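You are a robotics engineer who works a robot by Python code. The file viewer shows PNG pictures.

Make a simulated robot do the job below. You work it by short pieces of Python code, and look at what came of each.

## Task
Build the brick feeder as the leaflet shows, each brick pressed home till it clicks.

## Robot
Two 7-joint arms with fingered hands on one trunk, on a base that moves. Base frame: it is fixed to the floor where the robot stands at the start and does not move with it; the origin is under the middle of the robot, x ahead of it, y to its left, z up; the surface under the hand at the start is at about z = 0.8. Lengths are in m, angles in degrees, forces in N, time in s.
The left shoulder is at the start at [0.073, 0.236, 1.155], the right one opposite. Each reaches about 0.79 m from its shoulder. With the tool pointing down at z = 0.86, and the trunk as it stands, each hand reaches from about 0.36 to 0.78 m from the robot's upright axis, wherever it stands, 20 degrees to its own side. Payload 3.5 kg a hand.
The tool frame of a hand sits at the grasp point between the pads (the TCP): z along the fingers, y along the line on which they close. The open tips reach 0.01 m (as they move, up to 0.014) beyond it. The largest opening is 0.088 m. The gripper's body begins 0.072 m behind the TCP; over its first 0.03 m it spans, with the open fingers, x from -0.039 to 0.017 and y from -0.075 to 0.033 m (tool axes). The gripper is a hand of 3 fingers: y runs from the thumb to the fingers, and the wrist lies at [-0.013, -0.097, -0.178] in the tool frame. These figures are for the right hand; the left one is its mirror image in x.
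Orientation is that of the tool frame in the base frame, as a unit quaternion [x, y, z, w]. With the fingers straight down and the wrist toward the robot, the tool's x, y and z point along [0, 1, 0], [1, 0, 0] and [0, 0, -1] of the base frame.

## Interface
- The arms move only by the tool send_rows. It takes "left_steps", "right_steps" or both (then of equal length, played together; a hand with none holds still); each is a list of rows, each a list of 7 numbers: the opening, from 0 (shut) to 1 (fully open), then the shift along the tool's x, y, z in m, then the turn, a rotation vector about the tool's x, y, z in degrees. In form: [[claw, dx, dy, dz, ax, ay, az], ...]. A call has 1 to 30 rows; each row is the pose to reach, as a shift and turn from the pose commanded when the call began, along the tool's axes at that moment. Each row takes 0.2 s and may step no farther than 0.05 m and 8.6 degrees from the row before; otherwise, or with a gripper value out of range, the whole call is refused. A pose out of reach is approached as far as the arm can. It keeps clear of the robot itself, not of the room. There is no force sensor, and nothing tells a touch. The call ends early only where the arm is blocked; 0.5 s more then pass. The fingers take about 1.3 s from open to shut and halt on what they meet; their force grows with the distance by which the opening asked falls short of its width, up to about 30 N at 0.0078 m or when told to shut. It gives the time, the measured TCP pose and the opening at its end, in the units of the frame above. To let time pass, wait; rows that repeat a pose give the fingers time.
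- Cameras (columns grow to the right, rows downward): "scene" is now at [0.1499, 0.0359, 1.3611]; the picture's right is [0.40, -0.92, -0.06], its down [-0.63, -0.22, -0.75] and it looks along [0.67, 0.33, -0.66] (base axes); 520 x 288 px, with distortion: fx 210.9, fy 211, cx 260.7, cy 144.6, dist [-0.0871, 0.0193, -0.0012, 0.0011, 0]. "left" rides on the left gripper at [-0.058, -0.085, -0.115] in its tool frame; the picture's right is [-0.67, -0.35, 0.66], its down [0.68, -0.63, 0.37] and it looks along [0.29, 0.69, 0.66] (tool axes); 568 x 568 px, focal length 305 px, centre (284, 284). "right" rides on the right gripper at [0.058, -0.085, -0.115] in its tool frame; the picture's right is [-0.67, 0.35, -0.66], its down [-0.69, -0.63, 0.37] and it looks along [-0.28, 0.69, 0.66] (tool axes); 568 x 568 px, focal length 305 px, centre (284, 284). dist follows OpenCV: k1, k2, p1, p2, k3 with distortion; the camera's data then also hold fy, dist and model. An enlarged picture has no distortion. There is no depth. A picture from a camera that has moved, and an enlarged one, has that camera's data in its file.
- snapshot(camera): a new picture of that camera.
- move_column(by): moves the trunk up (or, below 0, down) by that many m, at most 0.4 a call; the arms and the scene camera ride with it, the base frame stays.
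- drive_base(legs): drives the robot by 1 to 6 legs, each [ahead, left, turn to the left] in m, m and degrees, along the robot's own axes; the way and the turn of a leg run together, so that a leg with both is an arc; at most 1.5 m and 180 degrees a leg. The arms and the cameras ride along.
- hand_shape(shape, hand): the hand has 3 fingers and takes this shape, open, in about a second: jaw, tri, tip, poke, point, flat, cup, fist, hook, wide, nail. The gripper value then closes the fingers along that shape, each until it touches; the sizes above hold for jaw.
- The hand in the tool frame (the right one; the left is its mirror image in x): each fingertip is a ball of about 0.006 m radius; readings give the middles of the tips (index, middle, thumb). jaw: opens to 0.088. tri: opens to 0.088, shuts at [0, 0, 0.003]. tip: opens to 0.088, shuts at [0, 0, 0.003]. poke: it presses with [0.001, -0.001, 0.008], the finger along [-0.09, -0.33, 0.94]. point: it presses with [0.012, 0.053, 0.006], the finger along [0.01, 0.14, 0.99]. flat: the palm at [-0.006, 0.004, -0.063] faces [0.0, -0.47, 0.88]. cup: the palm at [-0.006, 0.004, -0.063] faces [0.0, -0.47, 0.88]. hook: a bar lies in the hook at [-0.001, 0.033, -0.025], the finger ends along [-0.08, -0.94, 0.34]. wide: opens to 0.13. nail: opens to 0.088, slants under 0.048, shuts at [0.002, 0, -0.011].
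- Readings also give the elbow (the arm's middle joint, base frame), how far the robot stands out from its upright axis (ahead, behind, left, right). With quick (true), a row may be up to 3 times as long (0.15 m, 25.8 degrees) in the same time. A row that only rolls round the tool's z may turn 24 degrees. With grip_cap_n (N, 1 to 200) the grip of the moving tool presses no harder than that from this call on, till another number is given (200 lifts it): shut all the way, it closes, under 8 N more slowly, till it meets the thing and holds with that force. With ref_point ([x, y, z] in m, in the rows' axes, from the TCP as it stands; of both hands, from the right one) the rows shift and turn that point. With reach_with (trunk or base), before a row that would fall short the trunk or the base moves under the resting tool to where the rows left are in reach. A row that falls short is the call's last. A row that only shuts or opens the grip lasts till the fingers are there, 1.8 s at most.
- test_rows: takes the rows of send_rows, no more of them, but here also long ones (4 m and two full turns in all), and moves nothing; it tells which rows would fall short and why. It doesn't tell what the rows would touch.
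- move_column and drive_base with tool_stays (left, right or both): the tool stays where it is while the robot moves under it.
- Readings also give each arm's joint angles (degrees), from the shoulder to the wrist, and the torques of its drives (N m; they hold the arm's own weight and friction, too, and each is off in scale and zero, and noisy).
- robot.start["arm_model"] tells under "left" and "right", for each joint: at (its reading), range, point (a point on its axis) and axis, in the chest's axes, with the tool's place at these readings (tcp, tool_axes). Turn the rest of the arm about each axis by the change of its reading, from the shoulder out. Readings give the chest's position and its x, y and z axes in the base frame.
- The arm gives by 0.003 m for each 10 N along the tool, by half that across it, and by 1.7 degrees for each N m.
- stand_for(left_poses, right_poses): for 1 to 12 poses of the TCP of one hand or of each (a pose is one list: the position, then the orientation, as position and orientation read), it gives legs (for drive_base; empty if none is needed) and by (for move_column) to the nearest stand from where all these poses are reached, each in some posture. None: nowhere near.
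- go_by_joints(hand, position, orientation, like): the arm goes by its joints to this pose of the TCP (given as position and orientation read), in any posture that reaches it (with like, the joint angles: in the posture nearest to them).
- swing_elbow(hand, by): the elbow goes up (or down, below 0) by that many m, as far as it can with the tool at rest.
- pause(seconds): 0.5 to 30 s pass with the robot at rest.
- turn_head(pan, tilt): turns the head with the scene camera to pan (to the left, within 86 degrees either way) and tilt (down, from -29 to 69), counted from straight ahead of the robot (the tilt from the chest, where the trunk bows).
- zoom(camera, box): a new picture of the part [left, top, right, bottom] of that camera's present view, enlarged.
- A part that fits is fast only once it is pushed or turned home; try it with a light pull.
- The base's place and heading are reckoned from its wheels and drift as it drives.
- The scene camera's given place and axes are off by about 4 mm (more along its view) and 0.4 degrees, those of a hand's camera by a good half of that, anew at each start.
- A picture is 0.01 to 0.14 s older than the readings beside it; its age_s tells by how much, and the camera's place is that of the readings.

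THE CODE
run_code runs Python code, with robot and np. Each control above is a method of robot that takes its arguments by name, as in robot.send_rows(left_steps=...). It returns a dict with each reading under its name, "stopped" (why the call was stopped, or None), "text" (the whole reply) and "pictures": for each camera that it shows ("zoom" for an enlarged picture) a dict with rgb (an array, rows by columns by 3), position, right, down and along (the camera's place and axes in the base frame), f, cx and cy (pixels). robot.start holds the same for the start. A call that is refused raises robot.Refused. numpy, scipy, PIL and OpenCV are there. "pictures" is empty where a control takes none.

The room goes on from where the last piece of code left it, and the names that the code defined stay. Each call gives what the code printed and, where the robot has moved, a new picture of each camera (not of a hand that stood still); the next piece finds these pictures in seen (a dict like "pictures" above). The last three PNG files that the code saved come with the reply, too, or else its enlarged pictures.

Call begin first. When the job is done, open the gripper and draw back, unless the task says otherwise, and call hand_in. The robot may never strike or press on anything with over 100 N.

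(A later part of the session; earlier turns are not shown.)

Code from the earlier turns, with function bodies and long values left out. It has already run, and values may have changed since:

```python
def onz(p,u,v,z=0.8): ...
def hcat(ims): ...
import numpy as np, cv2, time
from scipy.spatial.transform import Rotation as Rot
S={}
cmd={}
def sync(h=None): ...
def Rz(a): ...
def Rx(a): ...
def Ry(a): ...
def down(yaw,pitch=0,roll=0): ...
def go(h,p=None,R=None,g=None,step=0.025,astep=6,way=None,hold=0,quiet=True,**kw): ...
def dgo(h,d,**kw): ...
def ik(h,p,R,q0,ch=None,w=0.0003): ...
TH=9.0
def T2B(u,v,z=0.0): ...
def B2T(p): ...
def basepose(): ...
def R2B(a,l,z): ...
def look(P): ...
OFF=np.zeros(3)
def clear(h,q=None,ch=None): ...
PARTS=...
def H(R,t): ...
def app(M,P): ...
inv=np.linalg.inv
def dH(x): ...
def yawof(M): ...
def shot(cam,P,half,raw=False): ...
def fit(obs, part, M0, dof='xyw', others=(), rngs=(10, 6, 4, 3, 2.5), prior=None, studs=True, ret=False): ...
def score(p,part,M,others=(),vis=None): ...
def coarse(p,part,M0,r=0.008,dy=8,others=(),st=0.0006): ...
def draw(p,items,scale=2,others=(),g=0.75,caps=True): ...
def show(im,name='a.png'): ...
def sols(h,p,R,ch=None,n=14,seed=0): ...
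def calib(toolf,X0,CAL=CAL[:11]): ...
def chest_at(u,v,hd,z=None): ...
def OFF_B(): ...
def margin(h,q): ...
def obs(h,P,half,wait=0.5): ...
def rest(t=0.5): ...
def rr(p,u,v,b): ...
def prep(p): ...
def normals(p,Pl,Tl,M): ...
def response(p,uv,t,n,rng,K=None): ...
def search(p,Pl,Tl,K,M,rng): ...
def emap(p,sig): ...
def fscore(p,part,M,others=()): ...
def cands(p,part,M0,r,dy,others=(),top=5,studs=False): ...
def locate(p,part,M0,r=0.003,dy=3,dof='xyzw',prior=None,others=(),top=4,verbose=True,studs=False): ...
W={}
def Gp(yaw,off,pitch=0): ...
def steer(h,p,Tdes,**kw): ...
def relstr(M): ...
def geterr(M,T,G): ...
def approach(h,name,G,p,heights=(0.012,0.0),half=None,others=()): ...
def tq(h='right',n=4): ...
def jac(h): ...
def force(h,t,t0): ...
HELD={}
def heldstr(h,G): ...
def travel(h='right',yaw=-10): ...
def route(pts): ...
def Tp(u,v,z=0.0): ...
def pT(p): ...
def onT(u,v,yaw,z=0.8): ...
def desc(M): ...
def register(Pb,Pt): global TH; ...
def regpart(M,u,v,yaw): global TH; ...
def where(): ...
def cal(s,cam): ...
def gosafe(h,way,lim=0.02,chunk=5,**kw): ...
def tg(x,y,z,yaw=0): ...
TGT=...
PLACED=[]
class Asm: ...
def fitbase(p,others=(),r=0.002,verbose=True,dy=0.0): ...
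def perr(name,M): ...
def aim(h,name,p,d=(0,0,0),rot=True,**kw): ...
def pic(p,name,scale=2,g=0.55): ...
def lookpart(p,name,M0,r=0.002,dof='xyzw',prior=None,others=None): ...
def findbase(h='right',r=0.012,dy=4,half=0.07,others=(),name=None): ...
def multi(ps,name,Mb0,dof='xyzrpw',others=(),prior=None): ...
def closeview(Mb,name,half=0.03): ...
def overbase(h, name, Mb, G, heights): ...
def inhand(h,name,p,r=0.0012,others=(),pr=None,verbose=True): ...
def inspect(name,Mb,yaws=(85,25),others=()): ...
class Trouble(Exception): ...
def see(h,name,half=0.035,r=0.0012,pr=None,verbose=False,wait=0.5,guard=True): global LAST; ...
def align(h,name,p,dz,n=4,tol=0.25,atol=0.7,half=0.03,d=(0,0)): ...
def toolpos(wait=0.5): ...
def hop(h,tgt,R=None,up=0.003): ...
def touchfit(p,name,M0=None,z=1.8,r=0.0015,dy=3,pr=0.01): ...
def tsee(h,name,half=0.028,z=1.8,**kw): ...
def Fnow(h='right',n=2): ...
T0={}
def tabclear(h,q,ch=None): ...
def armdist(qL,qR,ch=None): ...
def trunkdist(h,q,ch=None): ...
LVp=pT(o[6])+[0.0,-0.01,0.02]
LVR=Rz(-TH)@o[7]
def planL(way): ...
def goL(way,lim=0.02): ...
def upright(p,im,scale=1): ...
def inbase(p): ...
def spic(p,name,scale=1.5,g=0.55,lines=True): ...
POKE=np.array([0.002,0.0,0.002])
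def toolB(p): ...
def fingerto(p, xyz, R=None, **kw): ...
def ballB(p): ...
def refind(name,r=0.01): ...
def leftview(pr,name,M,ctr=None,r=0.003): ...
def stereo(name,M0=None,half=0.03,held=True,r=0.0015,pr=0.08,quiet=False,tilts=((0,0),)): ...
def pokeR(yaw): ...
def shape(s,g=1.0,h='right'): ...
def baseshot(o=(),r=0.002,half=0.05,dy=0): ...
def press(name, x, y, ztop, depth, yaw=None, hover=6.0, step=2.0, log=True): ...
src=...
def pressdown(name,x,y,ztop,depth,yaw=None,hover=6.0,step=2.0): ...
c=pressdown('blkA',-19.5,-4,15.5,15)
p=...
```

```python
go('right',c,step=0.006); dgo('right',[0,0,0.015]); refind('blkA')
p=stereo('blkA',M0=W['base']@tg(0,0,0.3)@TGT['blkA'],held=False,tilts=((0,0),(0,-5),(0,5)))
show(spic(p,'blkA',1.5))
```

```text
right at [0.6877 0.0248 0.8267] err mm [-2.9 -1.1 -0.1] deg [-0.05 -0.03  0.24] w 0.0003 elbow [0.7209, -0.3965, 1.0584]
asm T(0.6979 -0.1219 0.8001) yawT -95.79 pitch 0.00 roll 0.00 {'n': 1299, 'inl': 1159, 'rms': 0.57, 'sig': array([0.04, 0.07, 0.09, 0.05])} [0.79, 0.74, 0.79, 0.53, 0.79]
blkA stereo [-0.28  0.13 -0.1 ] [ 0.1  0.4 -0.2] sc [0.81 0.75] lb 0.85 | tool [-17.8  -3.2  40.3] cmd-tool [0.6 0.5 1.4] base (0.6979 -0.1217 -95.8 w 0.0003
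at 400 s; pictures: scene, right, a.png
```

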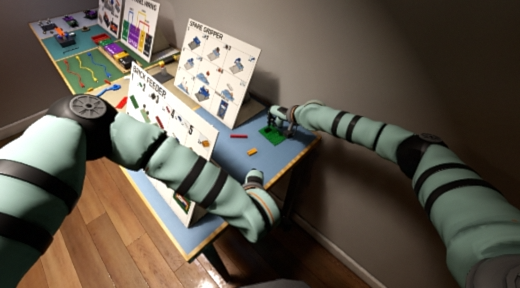

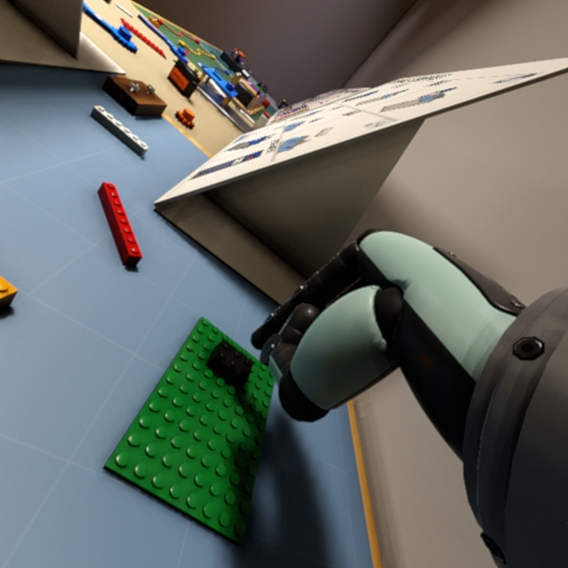

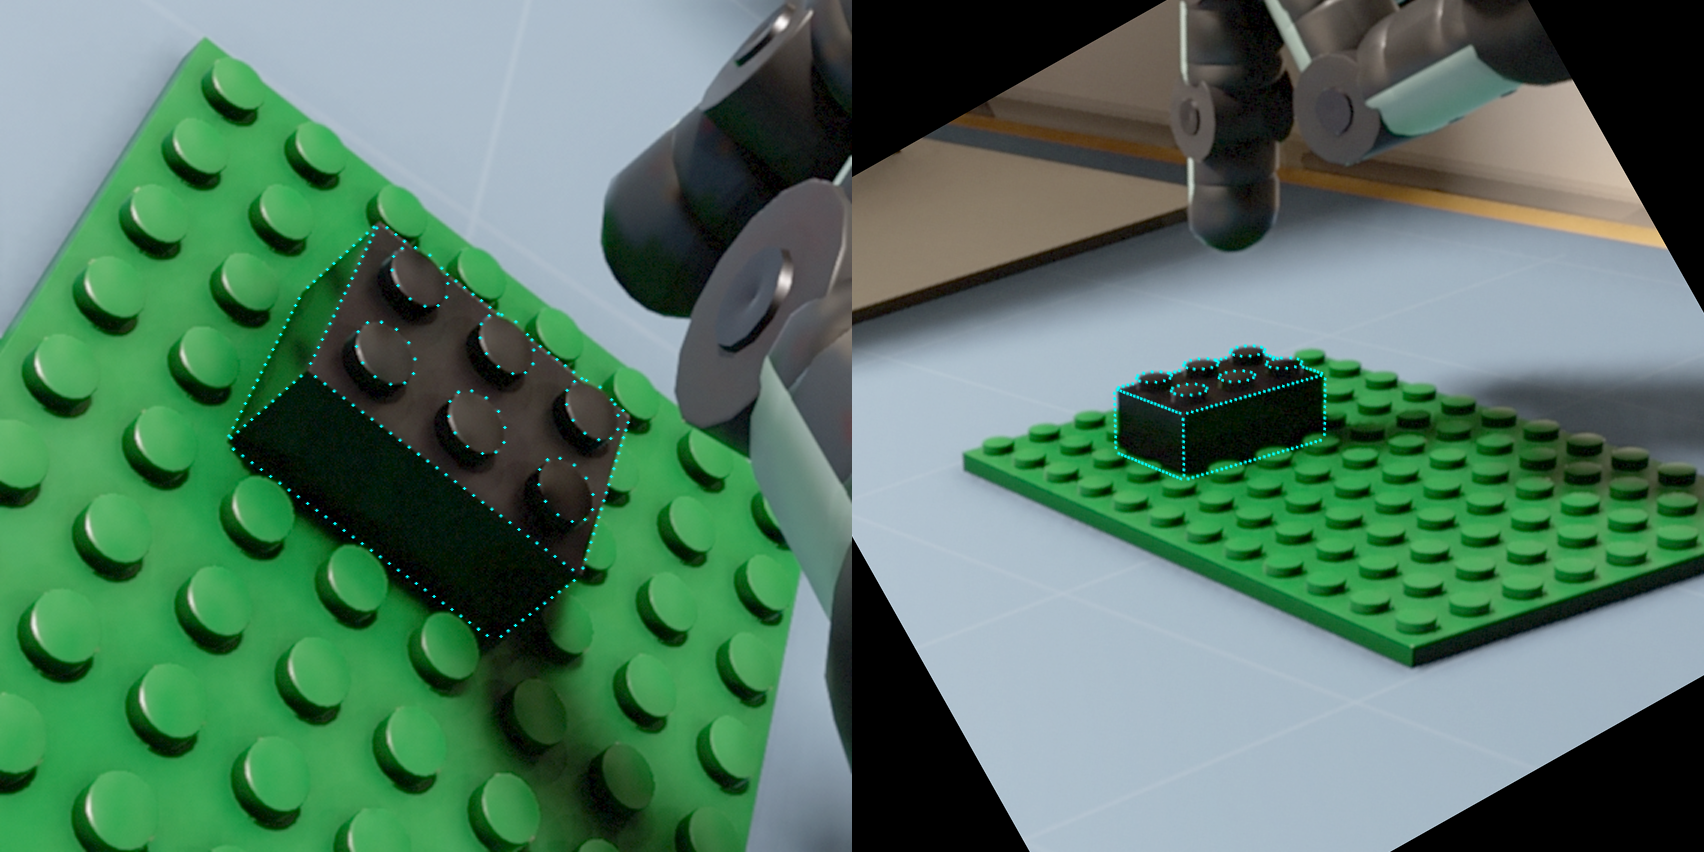

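```python
press('blkA',-24,-4,13.5,17)
dgo('right',[0,0,0.012]); refind('blkA')
p=stereo('blkA',M0=W['base']@TGT['blkA'],held=False)
PLACED.append('blkA'); ASM=Asm()
show(spic(p,'blkA',1,lines=False))
```

```text
right at [0.6886 0.0296 0.828 ] err mm [-3.  -1.8 -0.9] deg [-0.03  0.12  0.06] w 0.0003 elbow [0.7174, -0.3913, 1.0608]
right at [0.6911 0.0313 0.821 ] err mm [-1.1 -0.3 15.2] deg [ 1.11  0.29 -0.09] w 0.0003 elbow [0.7076, -0.389, 1.0473]
press (-24, -4) depth 17 F [ -1.5   2.8 -31.3] tip [2.  0.7 2.5] sb 0.75
asm T(0.6981 -0.1205 0.8004) yawT -95.79 pitch 0.00 roll 0.00 {'n': 1286, 'inl': 1144, 'rms': 0.58, 'sig': array([0.03, 0.07, 0.09, 0.05])} [0.81, 0.77, 0.81, 0.54, 0.55]
blkA stereo [-0.43  0.16 -0.18] [-0.2  0.6  0.1] sc [0.8  0.75] lb 0.85 | tool [-21.8  -0.9  39.1] cmd-tool [0.3 0.7 1.4] base (0.6980 -0.1203 -95.9 w 0.0003
at 407 s; pictures: scene, right, a.png
```

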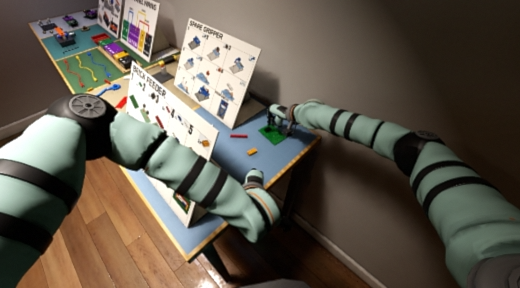

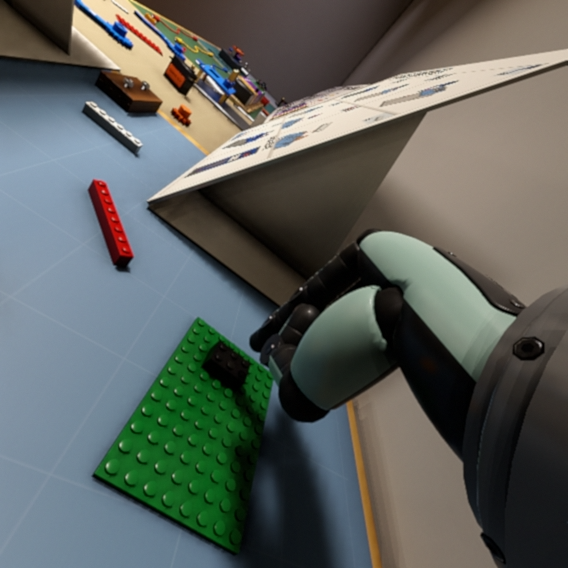

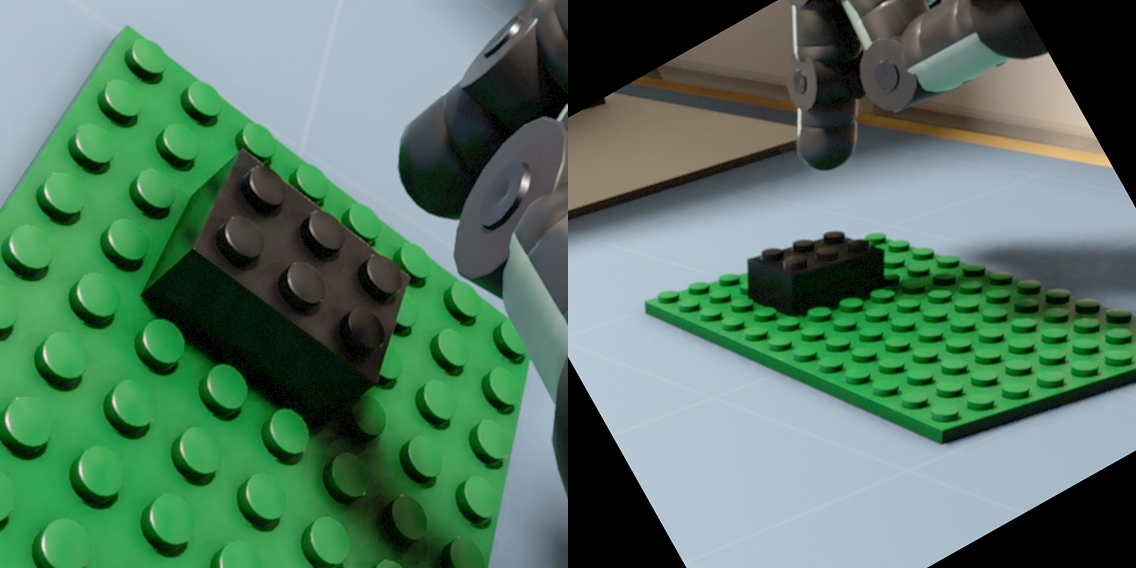

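```python
src=r'''
def parkL():
    rest(); sync('left'); x,y,hd=basepose()
    return goL([(Tp(0.45,-0.30,0.92),None),(Tp(0.45,-0.31,1.10),None),(Tp(0.36,-0.29,1.2),down(TH+40)),(R2B(0.36,0.30,1.22),down(hd-15))])
def viewL():
    rest(); sync('left')
    return goL([(Tp(0.36,-0.29,1.2),down(TH+40)),(Tp(0.45,-0.31,1.10),Rz(TH)@LVR),(Tp(0.45,-0.30,0.92),None),(Tp(*LVp),None)])
def stands(u,v,yaw,z=0.811,n=60,seed=0,ur=(-0.25,0.0),top=4):
    rs=np.random.RandomState(seed); out=[]
    for i in range(n):
        hd=rs.uniform(max(-50,yaw-70),min(35,yaw+60)); su=rs.uniform(*ur); sv=v+rs.uniform(-0.3,0.5); ch=chest_at(su,sv,hd); m=99; cl=1
        for dz in(0,0.3):
            q,e=ik('right',Tp(u,v,z+dz),down(TH+yaw),[70,35,-70,80,70,-80,100] if dz==0 else q,ch)
            if e>0.003: m=-1; break
            m=min(m,margin('right',q))
            if dz==0: q0=q; c0=clear('right',q,ch); cl=min([x[0] for x in c0.values()]+[0.1])
        if m>0: out.append((min(m,35)/35+min(cl,0.04)/0.04+m/500,np.round([su,sv,hd],2),round(m),np.round(q0),c0))
    for o in sorted(out,key=lambda o:-o[0])[:top]: print(o[1:])
'''
open('lib26.py','w').write(src); exec(src)
gosafe('right',[(Tp(0.68,-0.15,0.93),down(TH+75))]); shape('tip'); go('right',g=0.32,hold=1,grip_cap_n=8)
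parkL(); gosafe('right',[(Tp(0.64,-0.2,1.12),down(TH+60))]); travel()
print('blkB'); stands(0.722,0.468,-35,ur=(-0.06,0.0),n=100)
```

```text
plan q [ 77.  54. -71.  83.  81. -58.  49.] err 0.0 {'SG': (0.079, 'palm'), 'wall': (0.059, 'wrist')}
right at [ 0.6785 -0.0219  0.929 ] err mm [-2.6  1.1 -1. ] deg [0.02 0.34 0.2 ] w 0.0003 elbow [0.75, -0.3981, 1.1582]
arrived q [78.7, 54.3, -74.8, 83.8, 82.1, -56.0, 49.7] {'BF': (0.147, 'cam'), 'SG': (0.101, 'palm'), 'wall': (0.082, 'upper')}
right at [ 0.6785 -0.0219  0.9289] err mm [-2.6  1.1 -1.1] deg [0.02 0.34 0.2 ] w 0.0278 elbow [0.75, -0.3981, 1.1582]
ikerr 0.000 leaf 0.091 table 0.093 arm 0.099 trunk 0.004 margin 8 [ 96. 113. -52. 128. 137. -90.  58.]
left at [ 0.4824 -0.2108  0.9649] err mm [ 3.6 -0.2 -0.1] deg [0. 0. 0.] w 0.0 elbow [0.2597, -0.1241, 1.2495]
left arrived [90.5, 113.0, -45.2, 127.6, 137.7, -89.9, 57.6] [0.15  0.393 0.36 ]
plan q [101.  66. -75. 102. 101. -85.  81.] err 0.0 {'BF': (0.141, 'cam'), 'SG': (0.113, 'fing'), 'wall': (0.077, 'upper')}
right at [ 0.6601 -0.0548  1.0345] err mm [-3.6 -0.8 -1.1] deg [-0.09  0.24  0.25] w 0.0282 elbow [0.7615, -0.4212, 1.2177]
right at [ 0.6469 -0.0799  1.1196] err mm [-2.9 -1.1 -0.4] deg [-0.13 -0.09 -0.14] w 0.0282 elbow [0.7557, -0.4314, 1.2681]
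arrived q [100.1, 66.5, -73.0, 102.3, 101.0, -86.5, 82.1] {'BF': (0.149, 'cam'), 'wall': (0.077, 'upper')}
plan q [ 119.   64.  -82.  118.  115. -104.  123.] err 0.0 {'wall': (0.09, 'upper'), 'BF': (0.148, 'thumb')}
blkB
(array([-0.02,  0.76, 23.26]), 49, array([ 50.,  62., -54.,  56.,  62., -68.,  95.]), {'BF': (0.145, 'upper'), 'SG': (0.017, 'flange'), 'TP': (0.121, 'cam'), 'wall': (0.055, 'palm')})
(array([-0.01,  0.67, 20.6 ]), 46, array([ 59.,  53., -63.,  58.,  63., -76., 108.]), {'BF': (0.092, 'upper'), 'SG': (0.017, 'flange'), 'TP': (0.121, 'cam'), 'wall': (0.055, 'palm')})
(array([-0.05,  0.7 , 24.28]), 45, array([ 58.,  55., -61.,  47.,  64., -68.,  97.]), {'BF': (0.138, 'upper'), 'SG': (0.017, 'flange'), 'TP': (0.121, 'cam'), 'wall': (0.055, 'palm')})
(array([-0.  ,  0.94, 14.66]), 17, array([ 58.,  53., -52.,  19.,  75., -46.,  48.]), {'SG': (0.017, 'flange'), 'TP': (0.121, 'cam'), 'wall': (0.055, 'palm')})
at 428 s; pictures: scene, right, left
```

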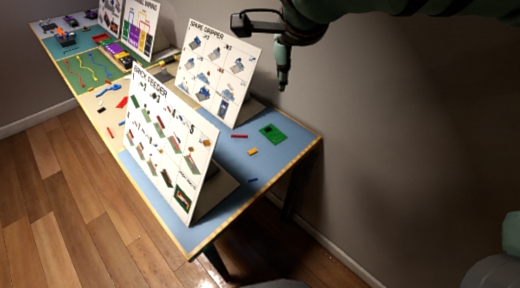

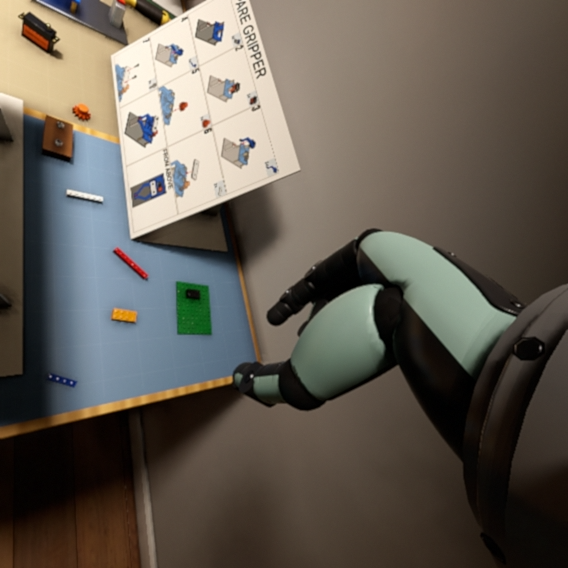

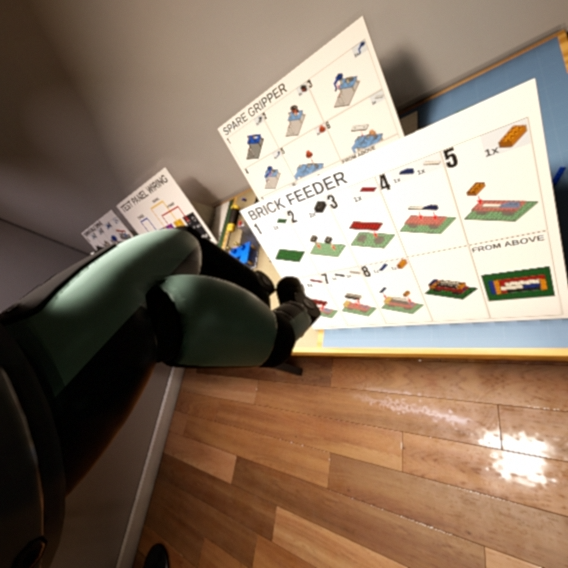

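```python
src=r'''
NOM=dict(blkB=(0.722,0.468,55),plate=(0.371,0.472,37.5),tile=(0.295,0.542,56),slope=(0.772,0.619,-112),blk16=(0.733,0.539,-4),redX=(0.257,0.317,86),or13=(0.295,0.684,4))
def tomat(u,v,hd):
    route([(-0.15,-0.56,55),(-0.16,-0.56,5),(-0.16,v,hd),(u,v,hd)])
def tobuild(u=0.18,v=-0.555,hd=55):
    (u0,v0),h0=where(); route([(min(u0,-0.16),v0,0),(-0.16,-0.56,hd)]); 
def spot(name,nom,r=0.03,dy=6,half=0.1,cam='right',reg=True):
    M0=onT(*nom); p=obs(cam,M0[:3,3],half) if cam!='scene' else shot('scene',M0[:3,3],half)
    M=locate(p,PARTS[name],M0,r=r,dy=dy,dof='xyw',prior={},top=5); W[name]=M
    if reg: OFF[:2]=B2T(M[:3,3])[:2]-nom[:2]; print('OFF',OFF)
    return p
'''
open('lib27.py','w').write(src); exec(src)
BASE_T=(pT(W['base'][:3,3])[0],pT(W['base'][:3,3])[1],yawof(W['base'])-TH); print(BASE_T)
tomat(-0.03,0.74,22); print(where())
go('right',Tp(0.56,0.56,1.15),down(TH-20))
p=spot('blkB',NOM['blkB'])
show(draw(p,[(PARTS['blkB'],W['blkB'])],1))
```

```text
(np.float64(0.6979729035226706), np.float64(-0.12033806739561274), np.float64(-95.91973502211141))
base T [-0.1544 -0.5429] 54.8 None
base T [-0.1699 -0.5396] 5.2 None
base T [-0.154   0.7648] 20.8 None
base T [-0.0447  0.7571] 22.0 None
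(array([-0.033 ,  0.7398]), 22.0)
blkB T(0.7333 0.4440 0.8000) yawT 57.76 pitch 0.00 roll 0.00 {'n': 213, 'inl': 157, 'rms': 0.62, 'sig': array([0.12, 0.13, 0.84])} [0.86, 0.86, 0.86, 0.86, 0.67]
OFF [-0.0002 -0.0067  0.    ]
at 448 s; pictures: scene, right, left, a.png
```

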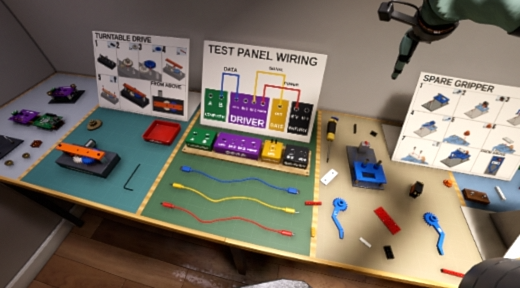

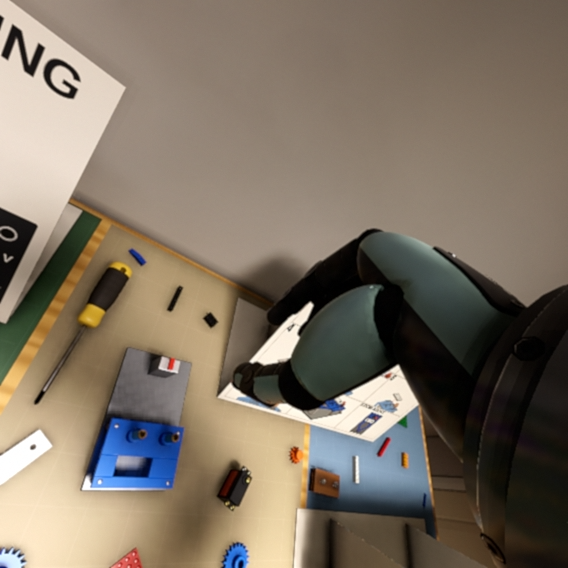

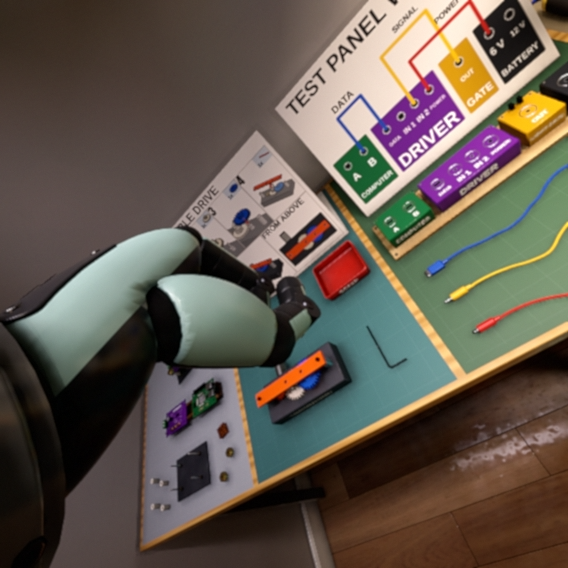

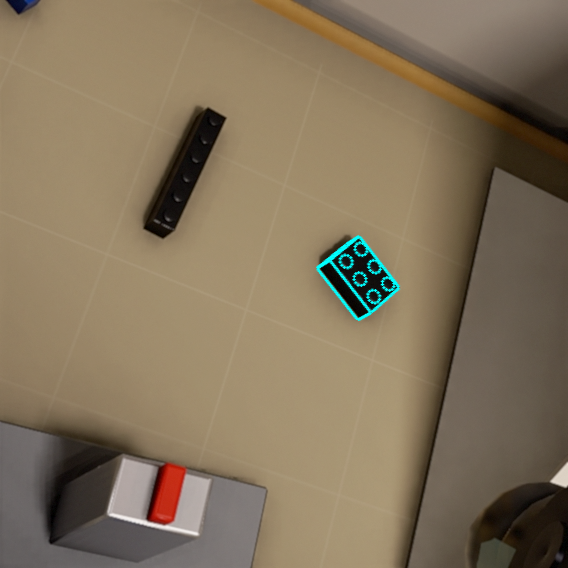

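```python
s=cal(seen['right'],'right'); print('SG corner',pT(onz(s,218,397)),pT(onz(s,238,298)),'table back',pT(onz(s,150,242)))
def Gp(yaw,off,pitch=0,roll=0): return H(down(yaw,pitch,roll),off)
G=Gp(-90,[0.0,0,0.0107],roll=-12); Td=W['blkB']@G; R=Td[:3,:3]
w=[(Tp(0.64,0.55,1.08),R),(Tp(0.69,0.535,0.92),None),(Tp(0.712,0.495,0.86),None),(Td[:3,3]+[0,0,0.035],None)]
if gosafe('right',w):
    p=obs('right',W['blkB'][:3,3],0.03); W['blkB']=locate(p,PARTS['blkB'],W['blkB'],r=0.005,dy=3)
    p=approach('right','blkB',G,p,heights=(0.012,0.0))
    show(draw(p,[(PARTS['blkB'],W['blkB'])],1,g=0.5))
```

```text
SG corner [0.6011 0.4189 0.8   ] [0.7918 0.4205 0.8   ] table back [0.8162 0.6091 0.8   ]
plan q [ 73.  56. -93.  40.  85. -65.  85.] err 0.0 {'SG': (0.034, 'flange'), 'wall': (0.046, 'palm'), 'TP': (0.07, 'cam')}
arrived q [73.6, 58.4, -92.2, 43.8, 84.2, -66.3, 87.1] {'SG': (0.033, 'flange'), 'wall': (0.05, 'palm'), 'TP': (0.077, 'cam')}
blkB T(0.7237 0.4651 0.7999) yawT 58.22 pitch 0.00 roll 0.00 {'n': 208, 'inl': 184, 'rms': 0.69, 'sig': array([0.1 , 0.22, 0.27, 0.24])} [0.83, 0.83, 0.83, 0.83]
right at [0.6409 0.5699 0.821 ] err mm [ 1.   2.3 -2.2] deg [ 0.27  0.35 -0.33] w 0.0282 elbow [0.3084, 0.5435, 1.1151]
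blkB T(0.7236 0.4651 0.7997) yawT 57.91 pitch 0.00 roll 0.00 {'n': 179, 'inl': 148, 'rms': 0.66, 'sig': array([0.12, 0.23, 0.25, 0.25])} [0.83, 0.83, 0.83]
  dz 0.012 err mm [ 0.25 -0.1  10.84] deg [ 0.2  -0.04 -0.13] {'SG': (0.029, 'flange'), 'TP': (0.108, 'cam'), 'wall': (0.049, 'palm')}
blkB T(0.7236 0.4651 0.7995) yawT 58.00 pitch 0.00 roll 0.00 {'n': 172, 'inl': 141, 'rms': 0.65, 'sig': array([0.13, 0.24, 0.24, 0.25])} [0.83, 0.83, 0.83]
  dz 0.0 err mm [-0.12 -0.76  0.67] deg [-0.41 -0.11  0.23] {'SG': (0.03, 'flange'), 'TP': (0.108, 'cam'), 'wall': (0.046, 'palm')}
at 456 s; pictures: scene, right, a.png
```

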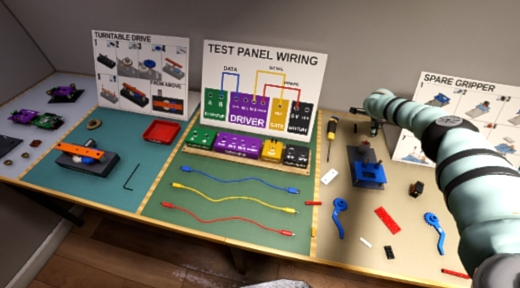

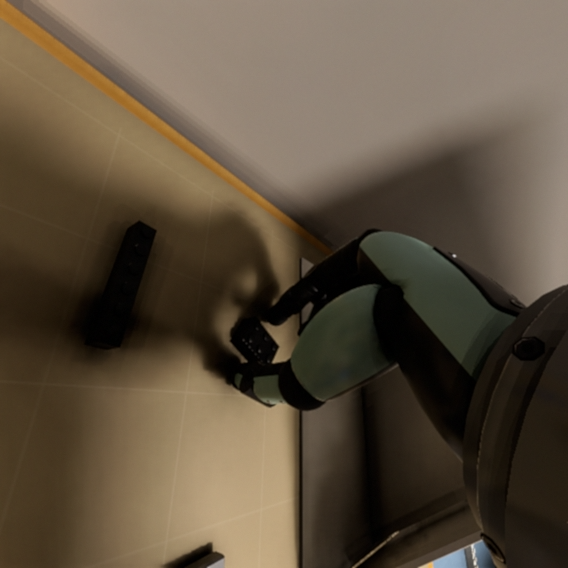

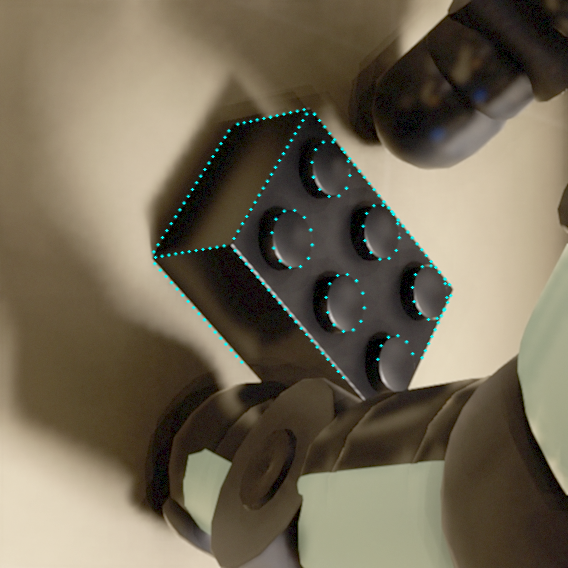

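```python
src=r'''
def widefit(p,name,M0,r=0.003,dy=8,tilts=((0,0),),zsig=None,pr=0.08,others=()):
    best=None; part=PARTS[name]
    for tx,ty in tilts:
        M1=M0@H(np.eye(3),[0,0,part.h*0.7])@H(Rx(tx)@Ry(ty),[0,0,0])@H(np.eye(3),[0,0,-part.h*0.7])
        M=locate(p,part,M1,r=r,dy=dy,dof='xyrpw' if zsig is None else 'xyzrpw',prior=dict(r=pr,p=pr,z=zsig or 1),top=4,studs=True,verbose=False,others=others); s=fscore(p,part,M,others)
        if best is None or s>best[0]: best=(s,M)
    return best[1],best[0]
def grab(name,G,cap=8,lift=0.015,h='right',tilts=((0,0),(6,0),(-6,0))):
    part=PARTS[name]; half=max(0.025,part.a+0.012)
    go(h,g=0.0,hold=2,grip_cap_n=cap)
    p=obs(h,W[name][:3,3],half); M,s=widefit(p,name,W[name],tilts=tilts); HELD[h]=inv(p['tool'])@M
    print('closed w',p['w'],'sc %.2f'%s,relstr(G@HELD[h]),'tips in part',np.round(app(inv(HELD[h]),p['tips'][[0,2] if p['shape']!='jaw' else [0,1,2]])*1000,1).tolist()); i1=draw(p,[(part,M)],1,g=0.55)
    dgo(h,[0,0,lift],step=0.006)
    p=obs(h,app(H(cmd[h][1],cmd[h][0]),HELD[h][:3,3]),half); M,s=widefit(p,name,p['tool']@HELD[h],r=0.002,dy=4,tilts=tilts); HELD[h]=inv(p['tool'])@M; W[name]=M
    print('lifted w',p['w'],'sc %.2f'%s,relstr(G@HELD[h])); show(hcat([i1,draw(p,[(part,M)],1,g=0.55)])); return p,s
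'''
open('lib28.py','w').write(src); exec(src)
Td=W['blkB']@G; Td[2,3]-=0.0003; steer('right',p,Td)
p=obs('right',W['blkB'][:3,3],0.025); W['blkB']=locate(p,PARTS['blkB'],W['blkB'],r=0.002,dy=1); print(relstr(geterr(W['blkB'],p['tool'],G)))
p,s=grab('blkB',G)
```

```text
blkB T(0.7232 0.4651 0.7996) yawT 57.98 pitch 0.00 roll 0.00 {'n': 174, 'inl': 157, 'rms': 0.72, 'sig': array([0.12, 0.24, 0.24, 0.26])} [0.83, 0.83, 0.83, 0.83]
mm [0.35 0.38 0.17] deg [0.06 0.39 0.07]
closed w 0.0115 sc 0.61 mm [-0.01  0.24 -0.29] deg [-1.58 -0.16  1.1 ] tips in part [[0.4, -10.9, 7.3], [-0.3, 13.9, 7.8]]
right at [0.6396 0.5702 0.8242] err mm [ 0.6  2.4 -2.2] deg [-0.02  0.03 -0.05] w 0.0115 elbow [0.3072, 0.5416, 1.1197]
lifted w 0.0115 sc 0.76 mm [ 0.15  0.3  -0.29] deg [-1.08 -0.87  2.3 ]
at 461 s; pictures: scene, right, a.png
```

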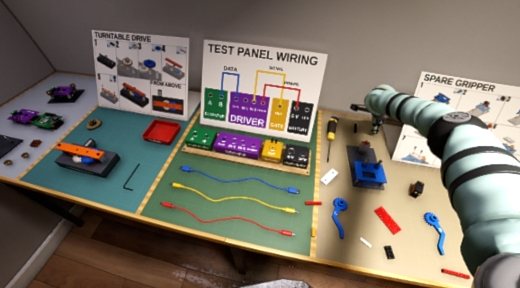

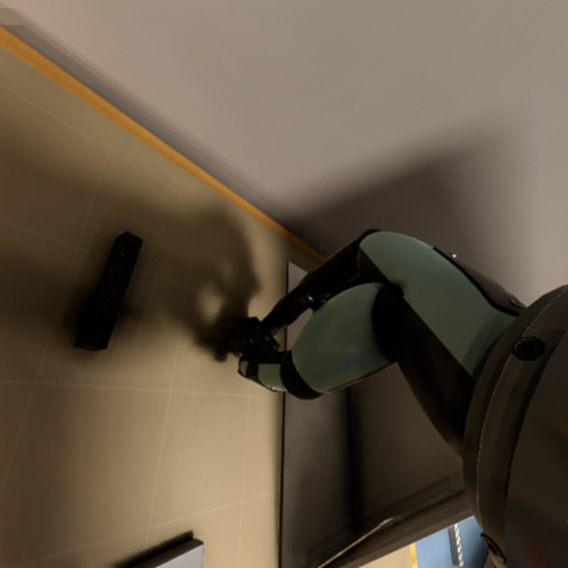

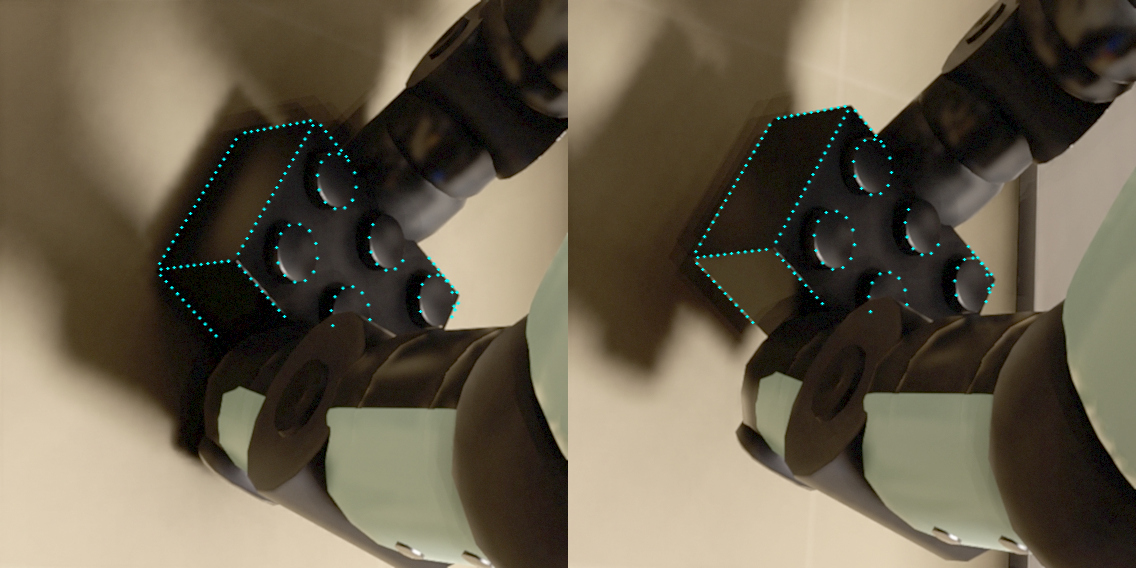

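```python
src=r'''
def spotbase(cam,r,half,bias=(0,0)):
    M0=onT(*BASE_T); p=obs(cam,M0[:3,3],half) if cam!='scene' else shot('scene',M0[:3,3],half)
    M=locate(p,ASM,M0,r=r,dy=2,dof='xyw',prior={},top=4); s=fscore(p,ASM,M)
    if s<0.5: show(draw(p,[(ASM,M)],1)); raise Trouble('base not found')
    OFF[:2]=B2T(M[:3,3])[:2]-np.array(bias)-BASE_T[:2]; W['base']=M; print('OFF',OFF,where()); return p
def tobuild(u=0.18,v=-0.555,hd=55):
    (u0,v0),h0=where(); route([(min(u0,-0.16),v0,0),(-0.16,-0.56,55)])
    look(Tp(BASE_T[0],BASE_T[1],0.8)); spotbase('scene',0.06,0.3,(0.008,0.010))
    route([(u,v,hd)]); look(Tp(0.66,-0.12,0.8)); return spotbase('right',0.025,0.12)
def savebase():
    global BASE_T
    t=pT(W['base'][:3,3]); BASE_T=(t[0],t[1],yawof(W['base'])-TH); print('BASE_T',np.round(BASE_T,4))
'''
open('lib29.py','w').write(src); exec(src)
if gosafe('right',[(Tp(0.712,0.495,0.86),None),(Tp(0.69,0.535,0.92),None),(Tp(0.62,0.56,1.10),None)]) and travel():
    p=tobuild(); show(draw(p,[(ASM,W['base'])],1))
```

```text
plan q [ 106.   79.  -94.   89.  109. -113.  117.] err 0.0 {'SG': (0.046, 'flange'), 'TP': (0.07, 'cam'), 'wall': (0.05, 'palm')}
right at [0.5235 0.6489 1.0985] err mm [ 1.2  2.7 -1.5] deg [ 0.01  0.18 -0.07] w 0.008 elbow [0.2796, 0.4672, 1.2853]
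arrived q [105.2, 79.5, -92.3, 89.8, 108.6, -114.6, 117.5] {'SG': (0.072, 'palm'), 'TP': (0.074, 'cam'), 'wall': (0.074, 'palm')}
plan q [ 117.   64.  -79.  118.  116. -107.  124.] err 0.0 {'wall': (0.147, 'palm')}
right at [0.2908 0.8783 1.1579] err mm [ 1.7  2.  -2.1] deg [0.16 0.44 0.14] w 0.0094 elbow [0.2757, 0.5489, 1.3374]
base T [-0.1542  0.7577] -0.6 None
base T [-0.1488 -0.548 ] 55.5 None
asm T(0.6909 -0.1035 0.8000) yawT -97.21 pitch 0.00 roll 0.00 {'n': 1674, 'inl': 1469, 'rms': 0.6, 'sig': array([0.21, 0.19, 0.37])} [0.82, 0.82, 0.82, 0.73]
OFF [-0.0152  0.0002  0.    ] (array([-0.1336, -0.5481]), 55.5)
base T [ 0.1639 -0.5484] 55.1 None
asm T(0.7034 -0.1126 0.8000) yawT -96.77 pitch 0.00 roll 0.00 {'n': 1747, 'inl': 1429, 'rms': 0.68, 'sig': array([0.06, 0.06, 0.1 ])} [0.8, 0.8, 0.8, 0.8]
OFF [-0.0098  0.0079  0.    ] (array([ 0.1737, -0.5564]), 55.1)
at 489 s; pictures: scene, right, left, a.png
```

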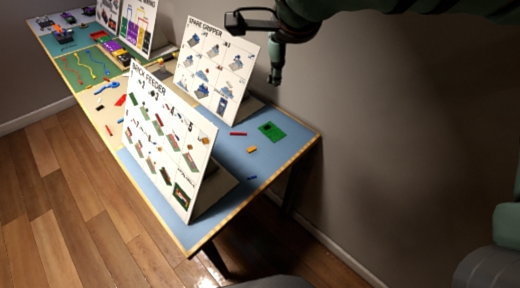

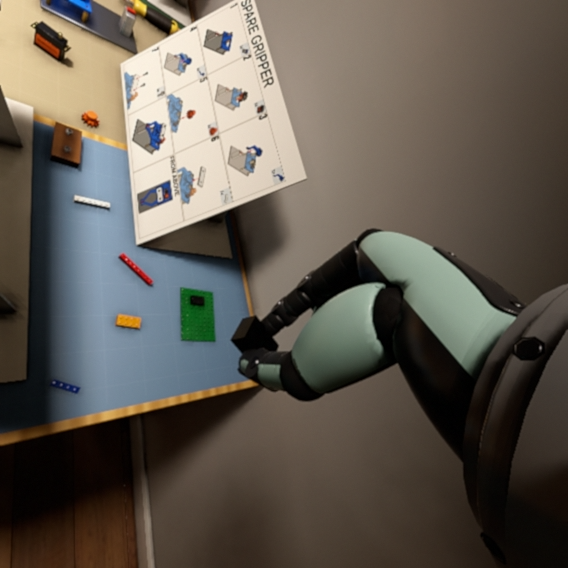

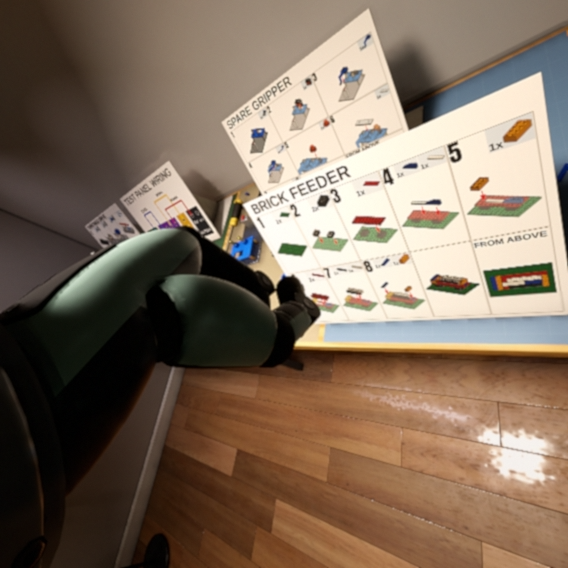

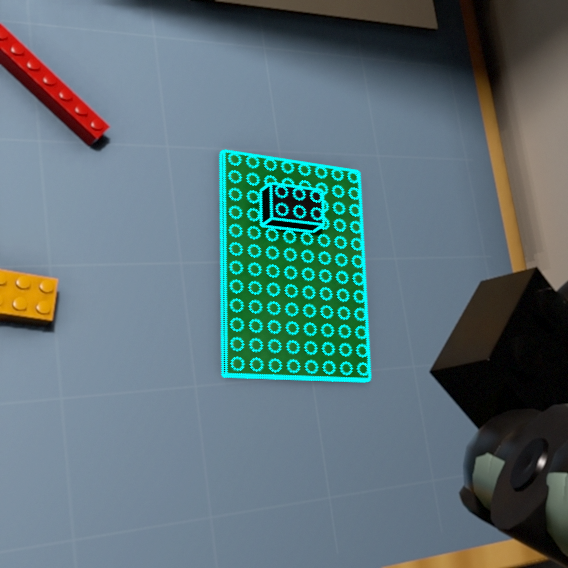

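```python
src=r'''
def regyaw():
    global TH
    TH=yawof(W['base'])-BASE_T[2]; OFF[:2]=B2T(W['base'][:3,3])[:2]-BASE_T[:2]; print('TH',round(TH,2),where())
def bring(name,dz=30):
    Td=W['base']@tg(0,0,dz)@TGT[name]@inv(HELD['right']); R=Td[:3,:3]; P=Td[:3,3]
    Rm=cmd['right'][1]@Rot.from_rotvec(0.6*Rot.from_matrix(cmd['right'][1].T@R).as_rotvec()).as_matrix()
    return gosafe('right',[(Tp(0.63,-0.2,1.11),Rm),(P+T2B(-0.02,-0.03,0.09),R),(P,None)])
def heldcheck(name,tilts=((0,0),(8,0),(-8,0),(0,8),(0,-8))):
    h='right'; part=PARTS[name]
    p=obs(h,app(H(cmd[h][1],cmd[h][0]),HELD[h][:3,3]),max(0.025,part.a+0.012)); H0=HELD[h].copy()
    M,s=widefit(p,name,p['tool']@HELD[h],r=0.0025,dy=5,tilts=tilts); HELD[h]=inv(p['tool'])@M; W[name]=M; print('held sc %.2f'%s,relstr(inv(H0)@HELD[h]),'w',p['w']); return p,s
def land(name,p,n=5,dz=0.7,half=0.03,d=(0,0),zok=1.55):
    h='right'; e,a=perr(name,p['M']); Bx=W['base'][:3,:3]; d3=np.array([d[0],d[1],0.])
    tgt=cmd[h][0]-Bx@(e-d3-[0,0,dz])/1000; R=cmd[h][1]
    for i in range(n):
        hop(h,tgt,R); p=stereo(name,half=half); e,a=perr(name,p['M']); F=Fnow(n=1)
        lat=np.hypot(e[0]-d[0],e[1]-d[1]); print('     F',F)
        if min(p['sc'])<0.45: print('poor fit'); return p,False
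        if e[2]<zok and lat<0.45 and abs(a[2])<1.0: return p,True
        if F[2]<-7: print('force'); return p,False
        g=0.8 if i==0 else 0.55; Bx=W['base'][:3,:3]
        tgt=tgt-Bx@np.array([e[0]-d[0],e[1]-d[1],0])*g/1000
        if F[2]>-0.8: tgt=tgt-[0,0,0.0005]
        if abs(a[2])>0.4:
            Q=Rz(-a[2]*g); c=p['M'][:3,3]; R=Q@R; tgt=tgt+(Q-np.eye(3))@(p['tool'][:3,3]-c)
    return p,False
'''
open('lib30.py','w').write(src); exec(src)
regyaw()
if bring('blkB') and viewL():
    heldcheck('blkB'); refind('blkB',0.006)
    p=stereo('blkB',half=0.045); aim('right','blkB',p,(0,0,8),step=0.015)
    p=stereo('blkB'); aim('right','blkB',p,(0,0,3.5))
    p=stereo('blkB'); T0['right']=tq(); show(spic(p,'blkB',1))
```

```text
TH 8.45 (array([ 0.1802, -0.5641]), np.float64(56.0))
plan q [ 73.  47. -80.  76.  65. -51.  46.] err 0.0 {'wall': (0.072, 'upper'), 'BF': (0.124, 'cam'), 'SG': (0.085, 'palm')}
right at [ 0.6429 -0.0922  1.1092] err mm [ 1.2 -3.6 -0.8] deg [ 0.1  -0.05  0.15] w 0.0087 elbow [0.7548, -0.4321, 1.2667]
right at [ 0.6677 -0.0697  0.9996] err mm [ 2.7 -1.4 -0.5] deg [-0.04 -0.03 -0.15] w 0.0095 elbow [0.7648, -0.4205, 1.203]
arrived q [71.1, 47.6, -76.1, 77.6, 64.5, -53.2, 45.3] {'wall': (0.07, 'upper'), 'BF': (0.125, 'cam'), 'SG': (0.089, 'palm')}
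ikerr 0.000 leaf 0.074 table 0.058 arm 0.073 trunk 0.003 margin 8 [ 100.   13. -108.  109.   66. -102.  145.]
left arrived [97.0, 13.6, -106.9, 109.4, 64.9, -105.0, 144.5] [0.074 0.059 0.077]
held sc 0.90 mm [-0.35 -0.13  0.  ] deg [ 5.4   0.4  -1.98] w 0.01
asm T(0.7004 -0.1222 0.8000) yawT -96.05 pitch 0.00 roll 0.00 {'n': 1319, 'inl': 1155, 'rms': 0.67, 'sig': array([0.06, 0.08, 0.12, 0.06])} [0.8, 0.8, 0.8, 0.8, 0.8]
blkB stereo [ 2.73  1.07 28.84] [ 0.8 -6.4 -2.9] sc [0.83 0.85] lb 0.84 | tool [25.7 -2.9 42.6] cmd-tool [-3.9  3.6  1.6] base (0.7004 -0.1222 -96.1 w 0.0096
blkB stereo [-1.53 -3.04  8.55] [-0.4  0.9  0.1] sc [0.89 0.81] lb 0.85 | tool [22.9 -6.8 22.6] cmd-tool [-0.7  2.2  0.7] base (0.7003 -0.1219 -95.9 w 0.0096
blkB stereo [ 0.2  -0.07  4.67] [ 0.3 -0.6 -0.4] sc [0.87 0.76] lb 0.84 | tool [24.  -3.6 18.3] cmd-tool [-0.7  1.2 -0.1] base (0.7002 -0.1212 -95.8 w 0.0096
at 511 s; pictures: scene, right, left, a.png
```

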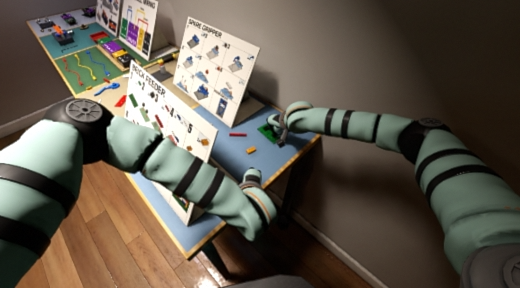

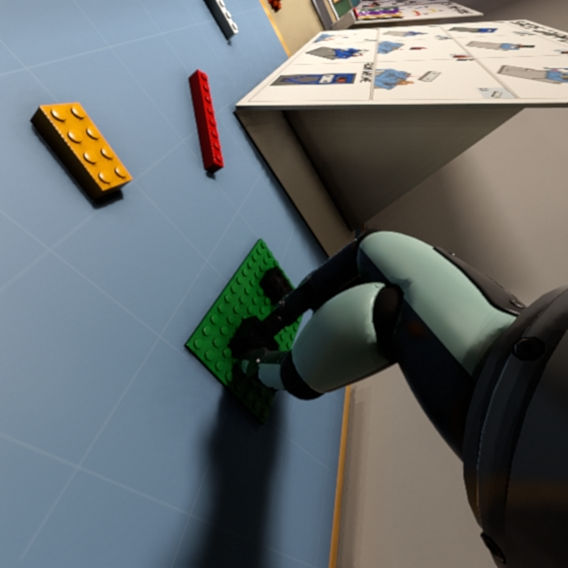

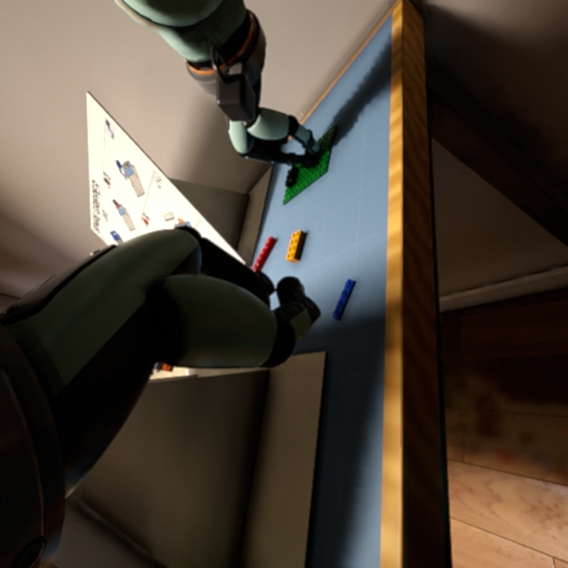

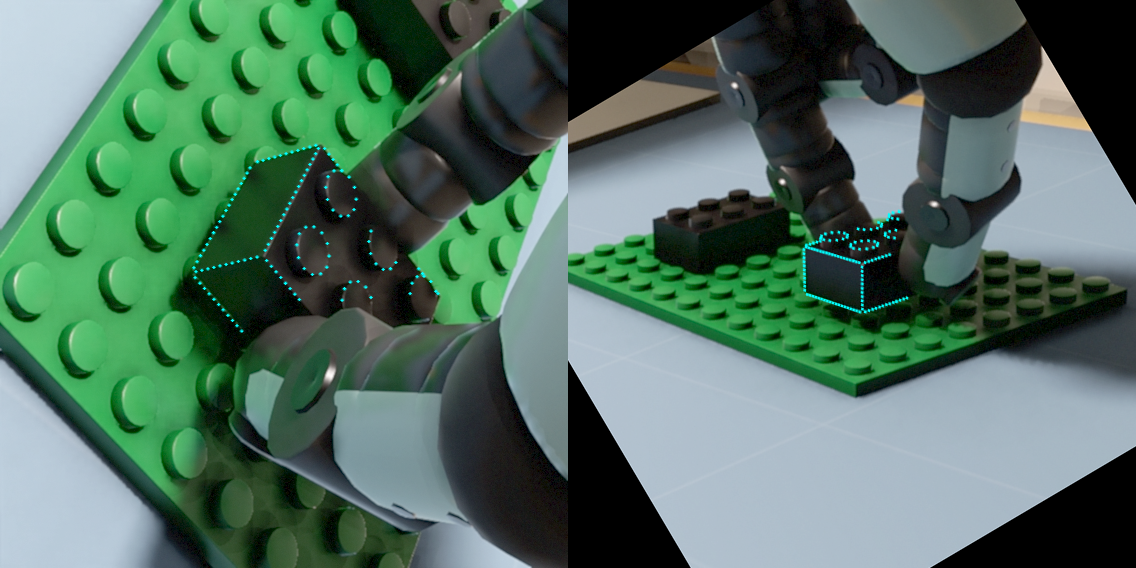

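```python
p,ok=land('blkB',p); print(ok)
show(spic(p,'blkB',1))
```

```text
blkB stereo [-0.09  0.25  1.19] [ 0.6  0.5 -0.6] sc [0.85 0.75] lb 0.85 | tool [23.8 -3.3 14.5] cmd-tool [-1.6  1.4 -0.9] base (0.7008 -0.1215 -96.0 w 0.0092
     F [-0.4 -1.3 -2. ]
True
at 514 s; pictures: scene, right, a.png
```

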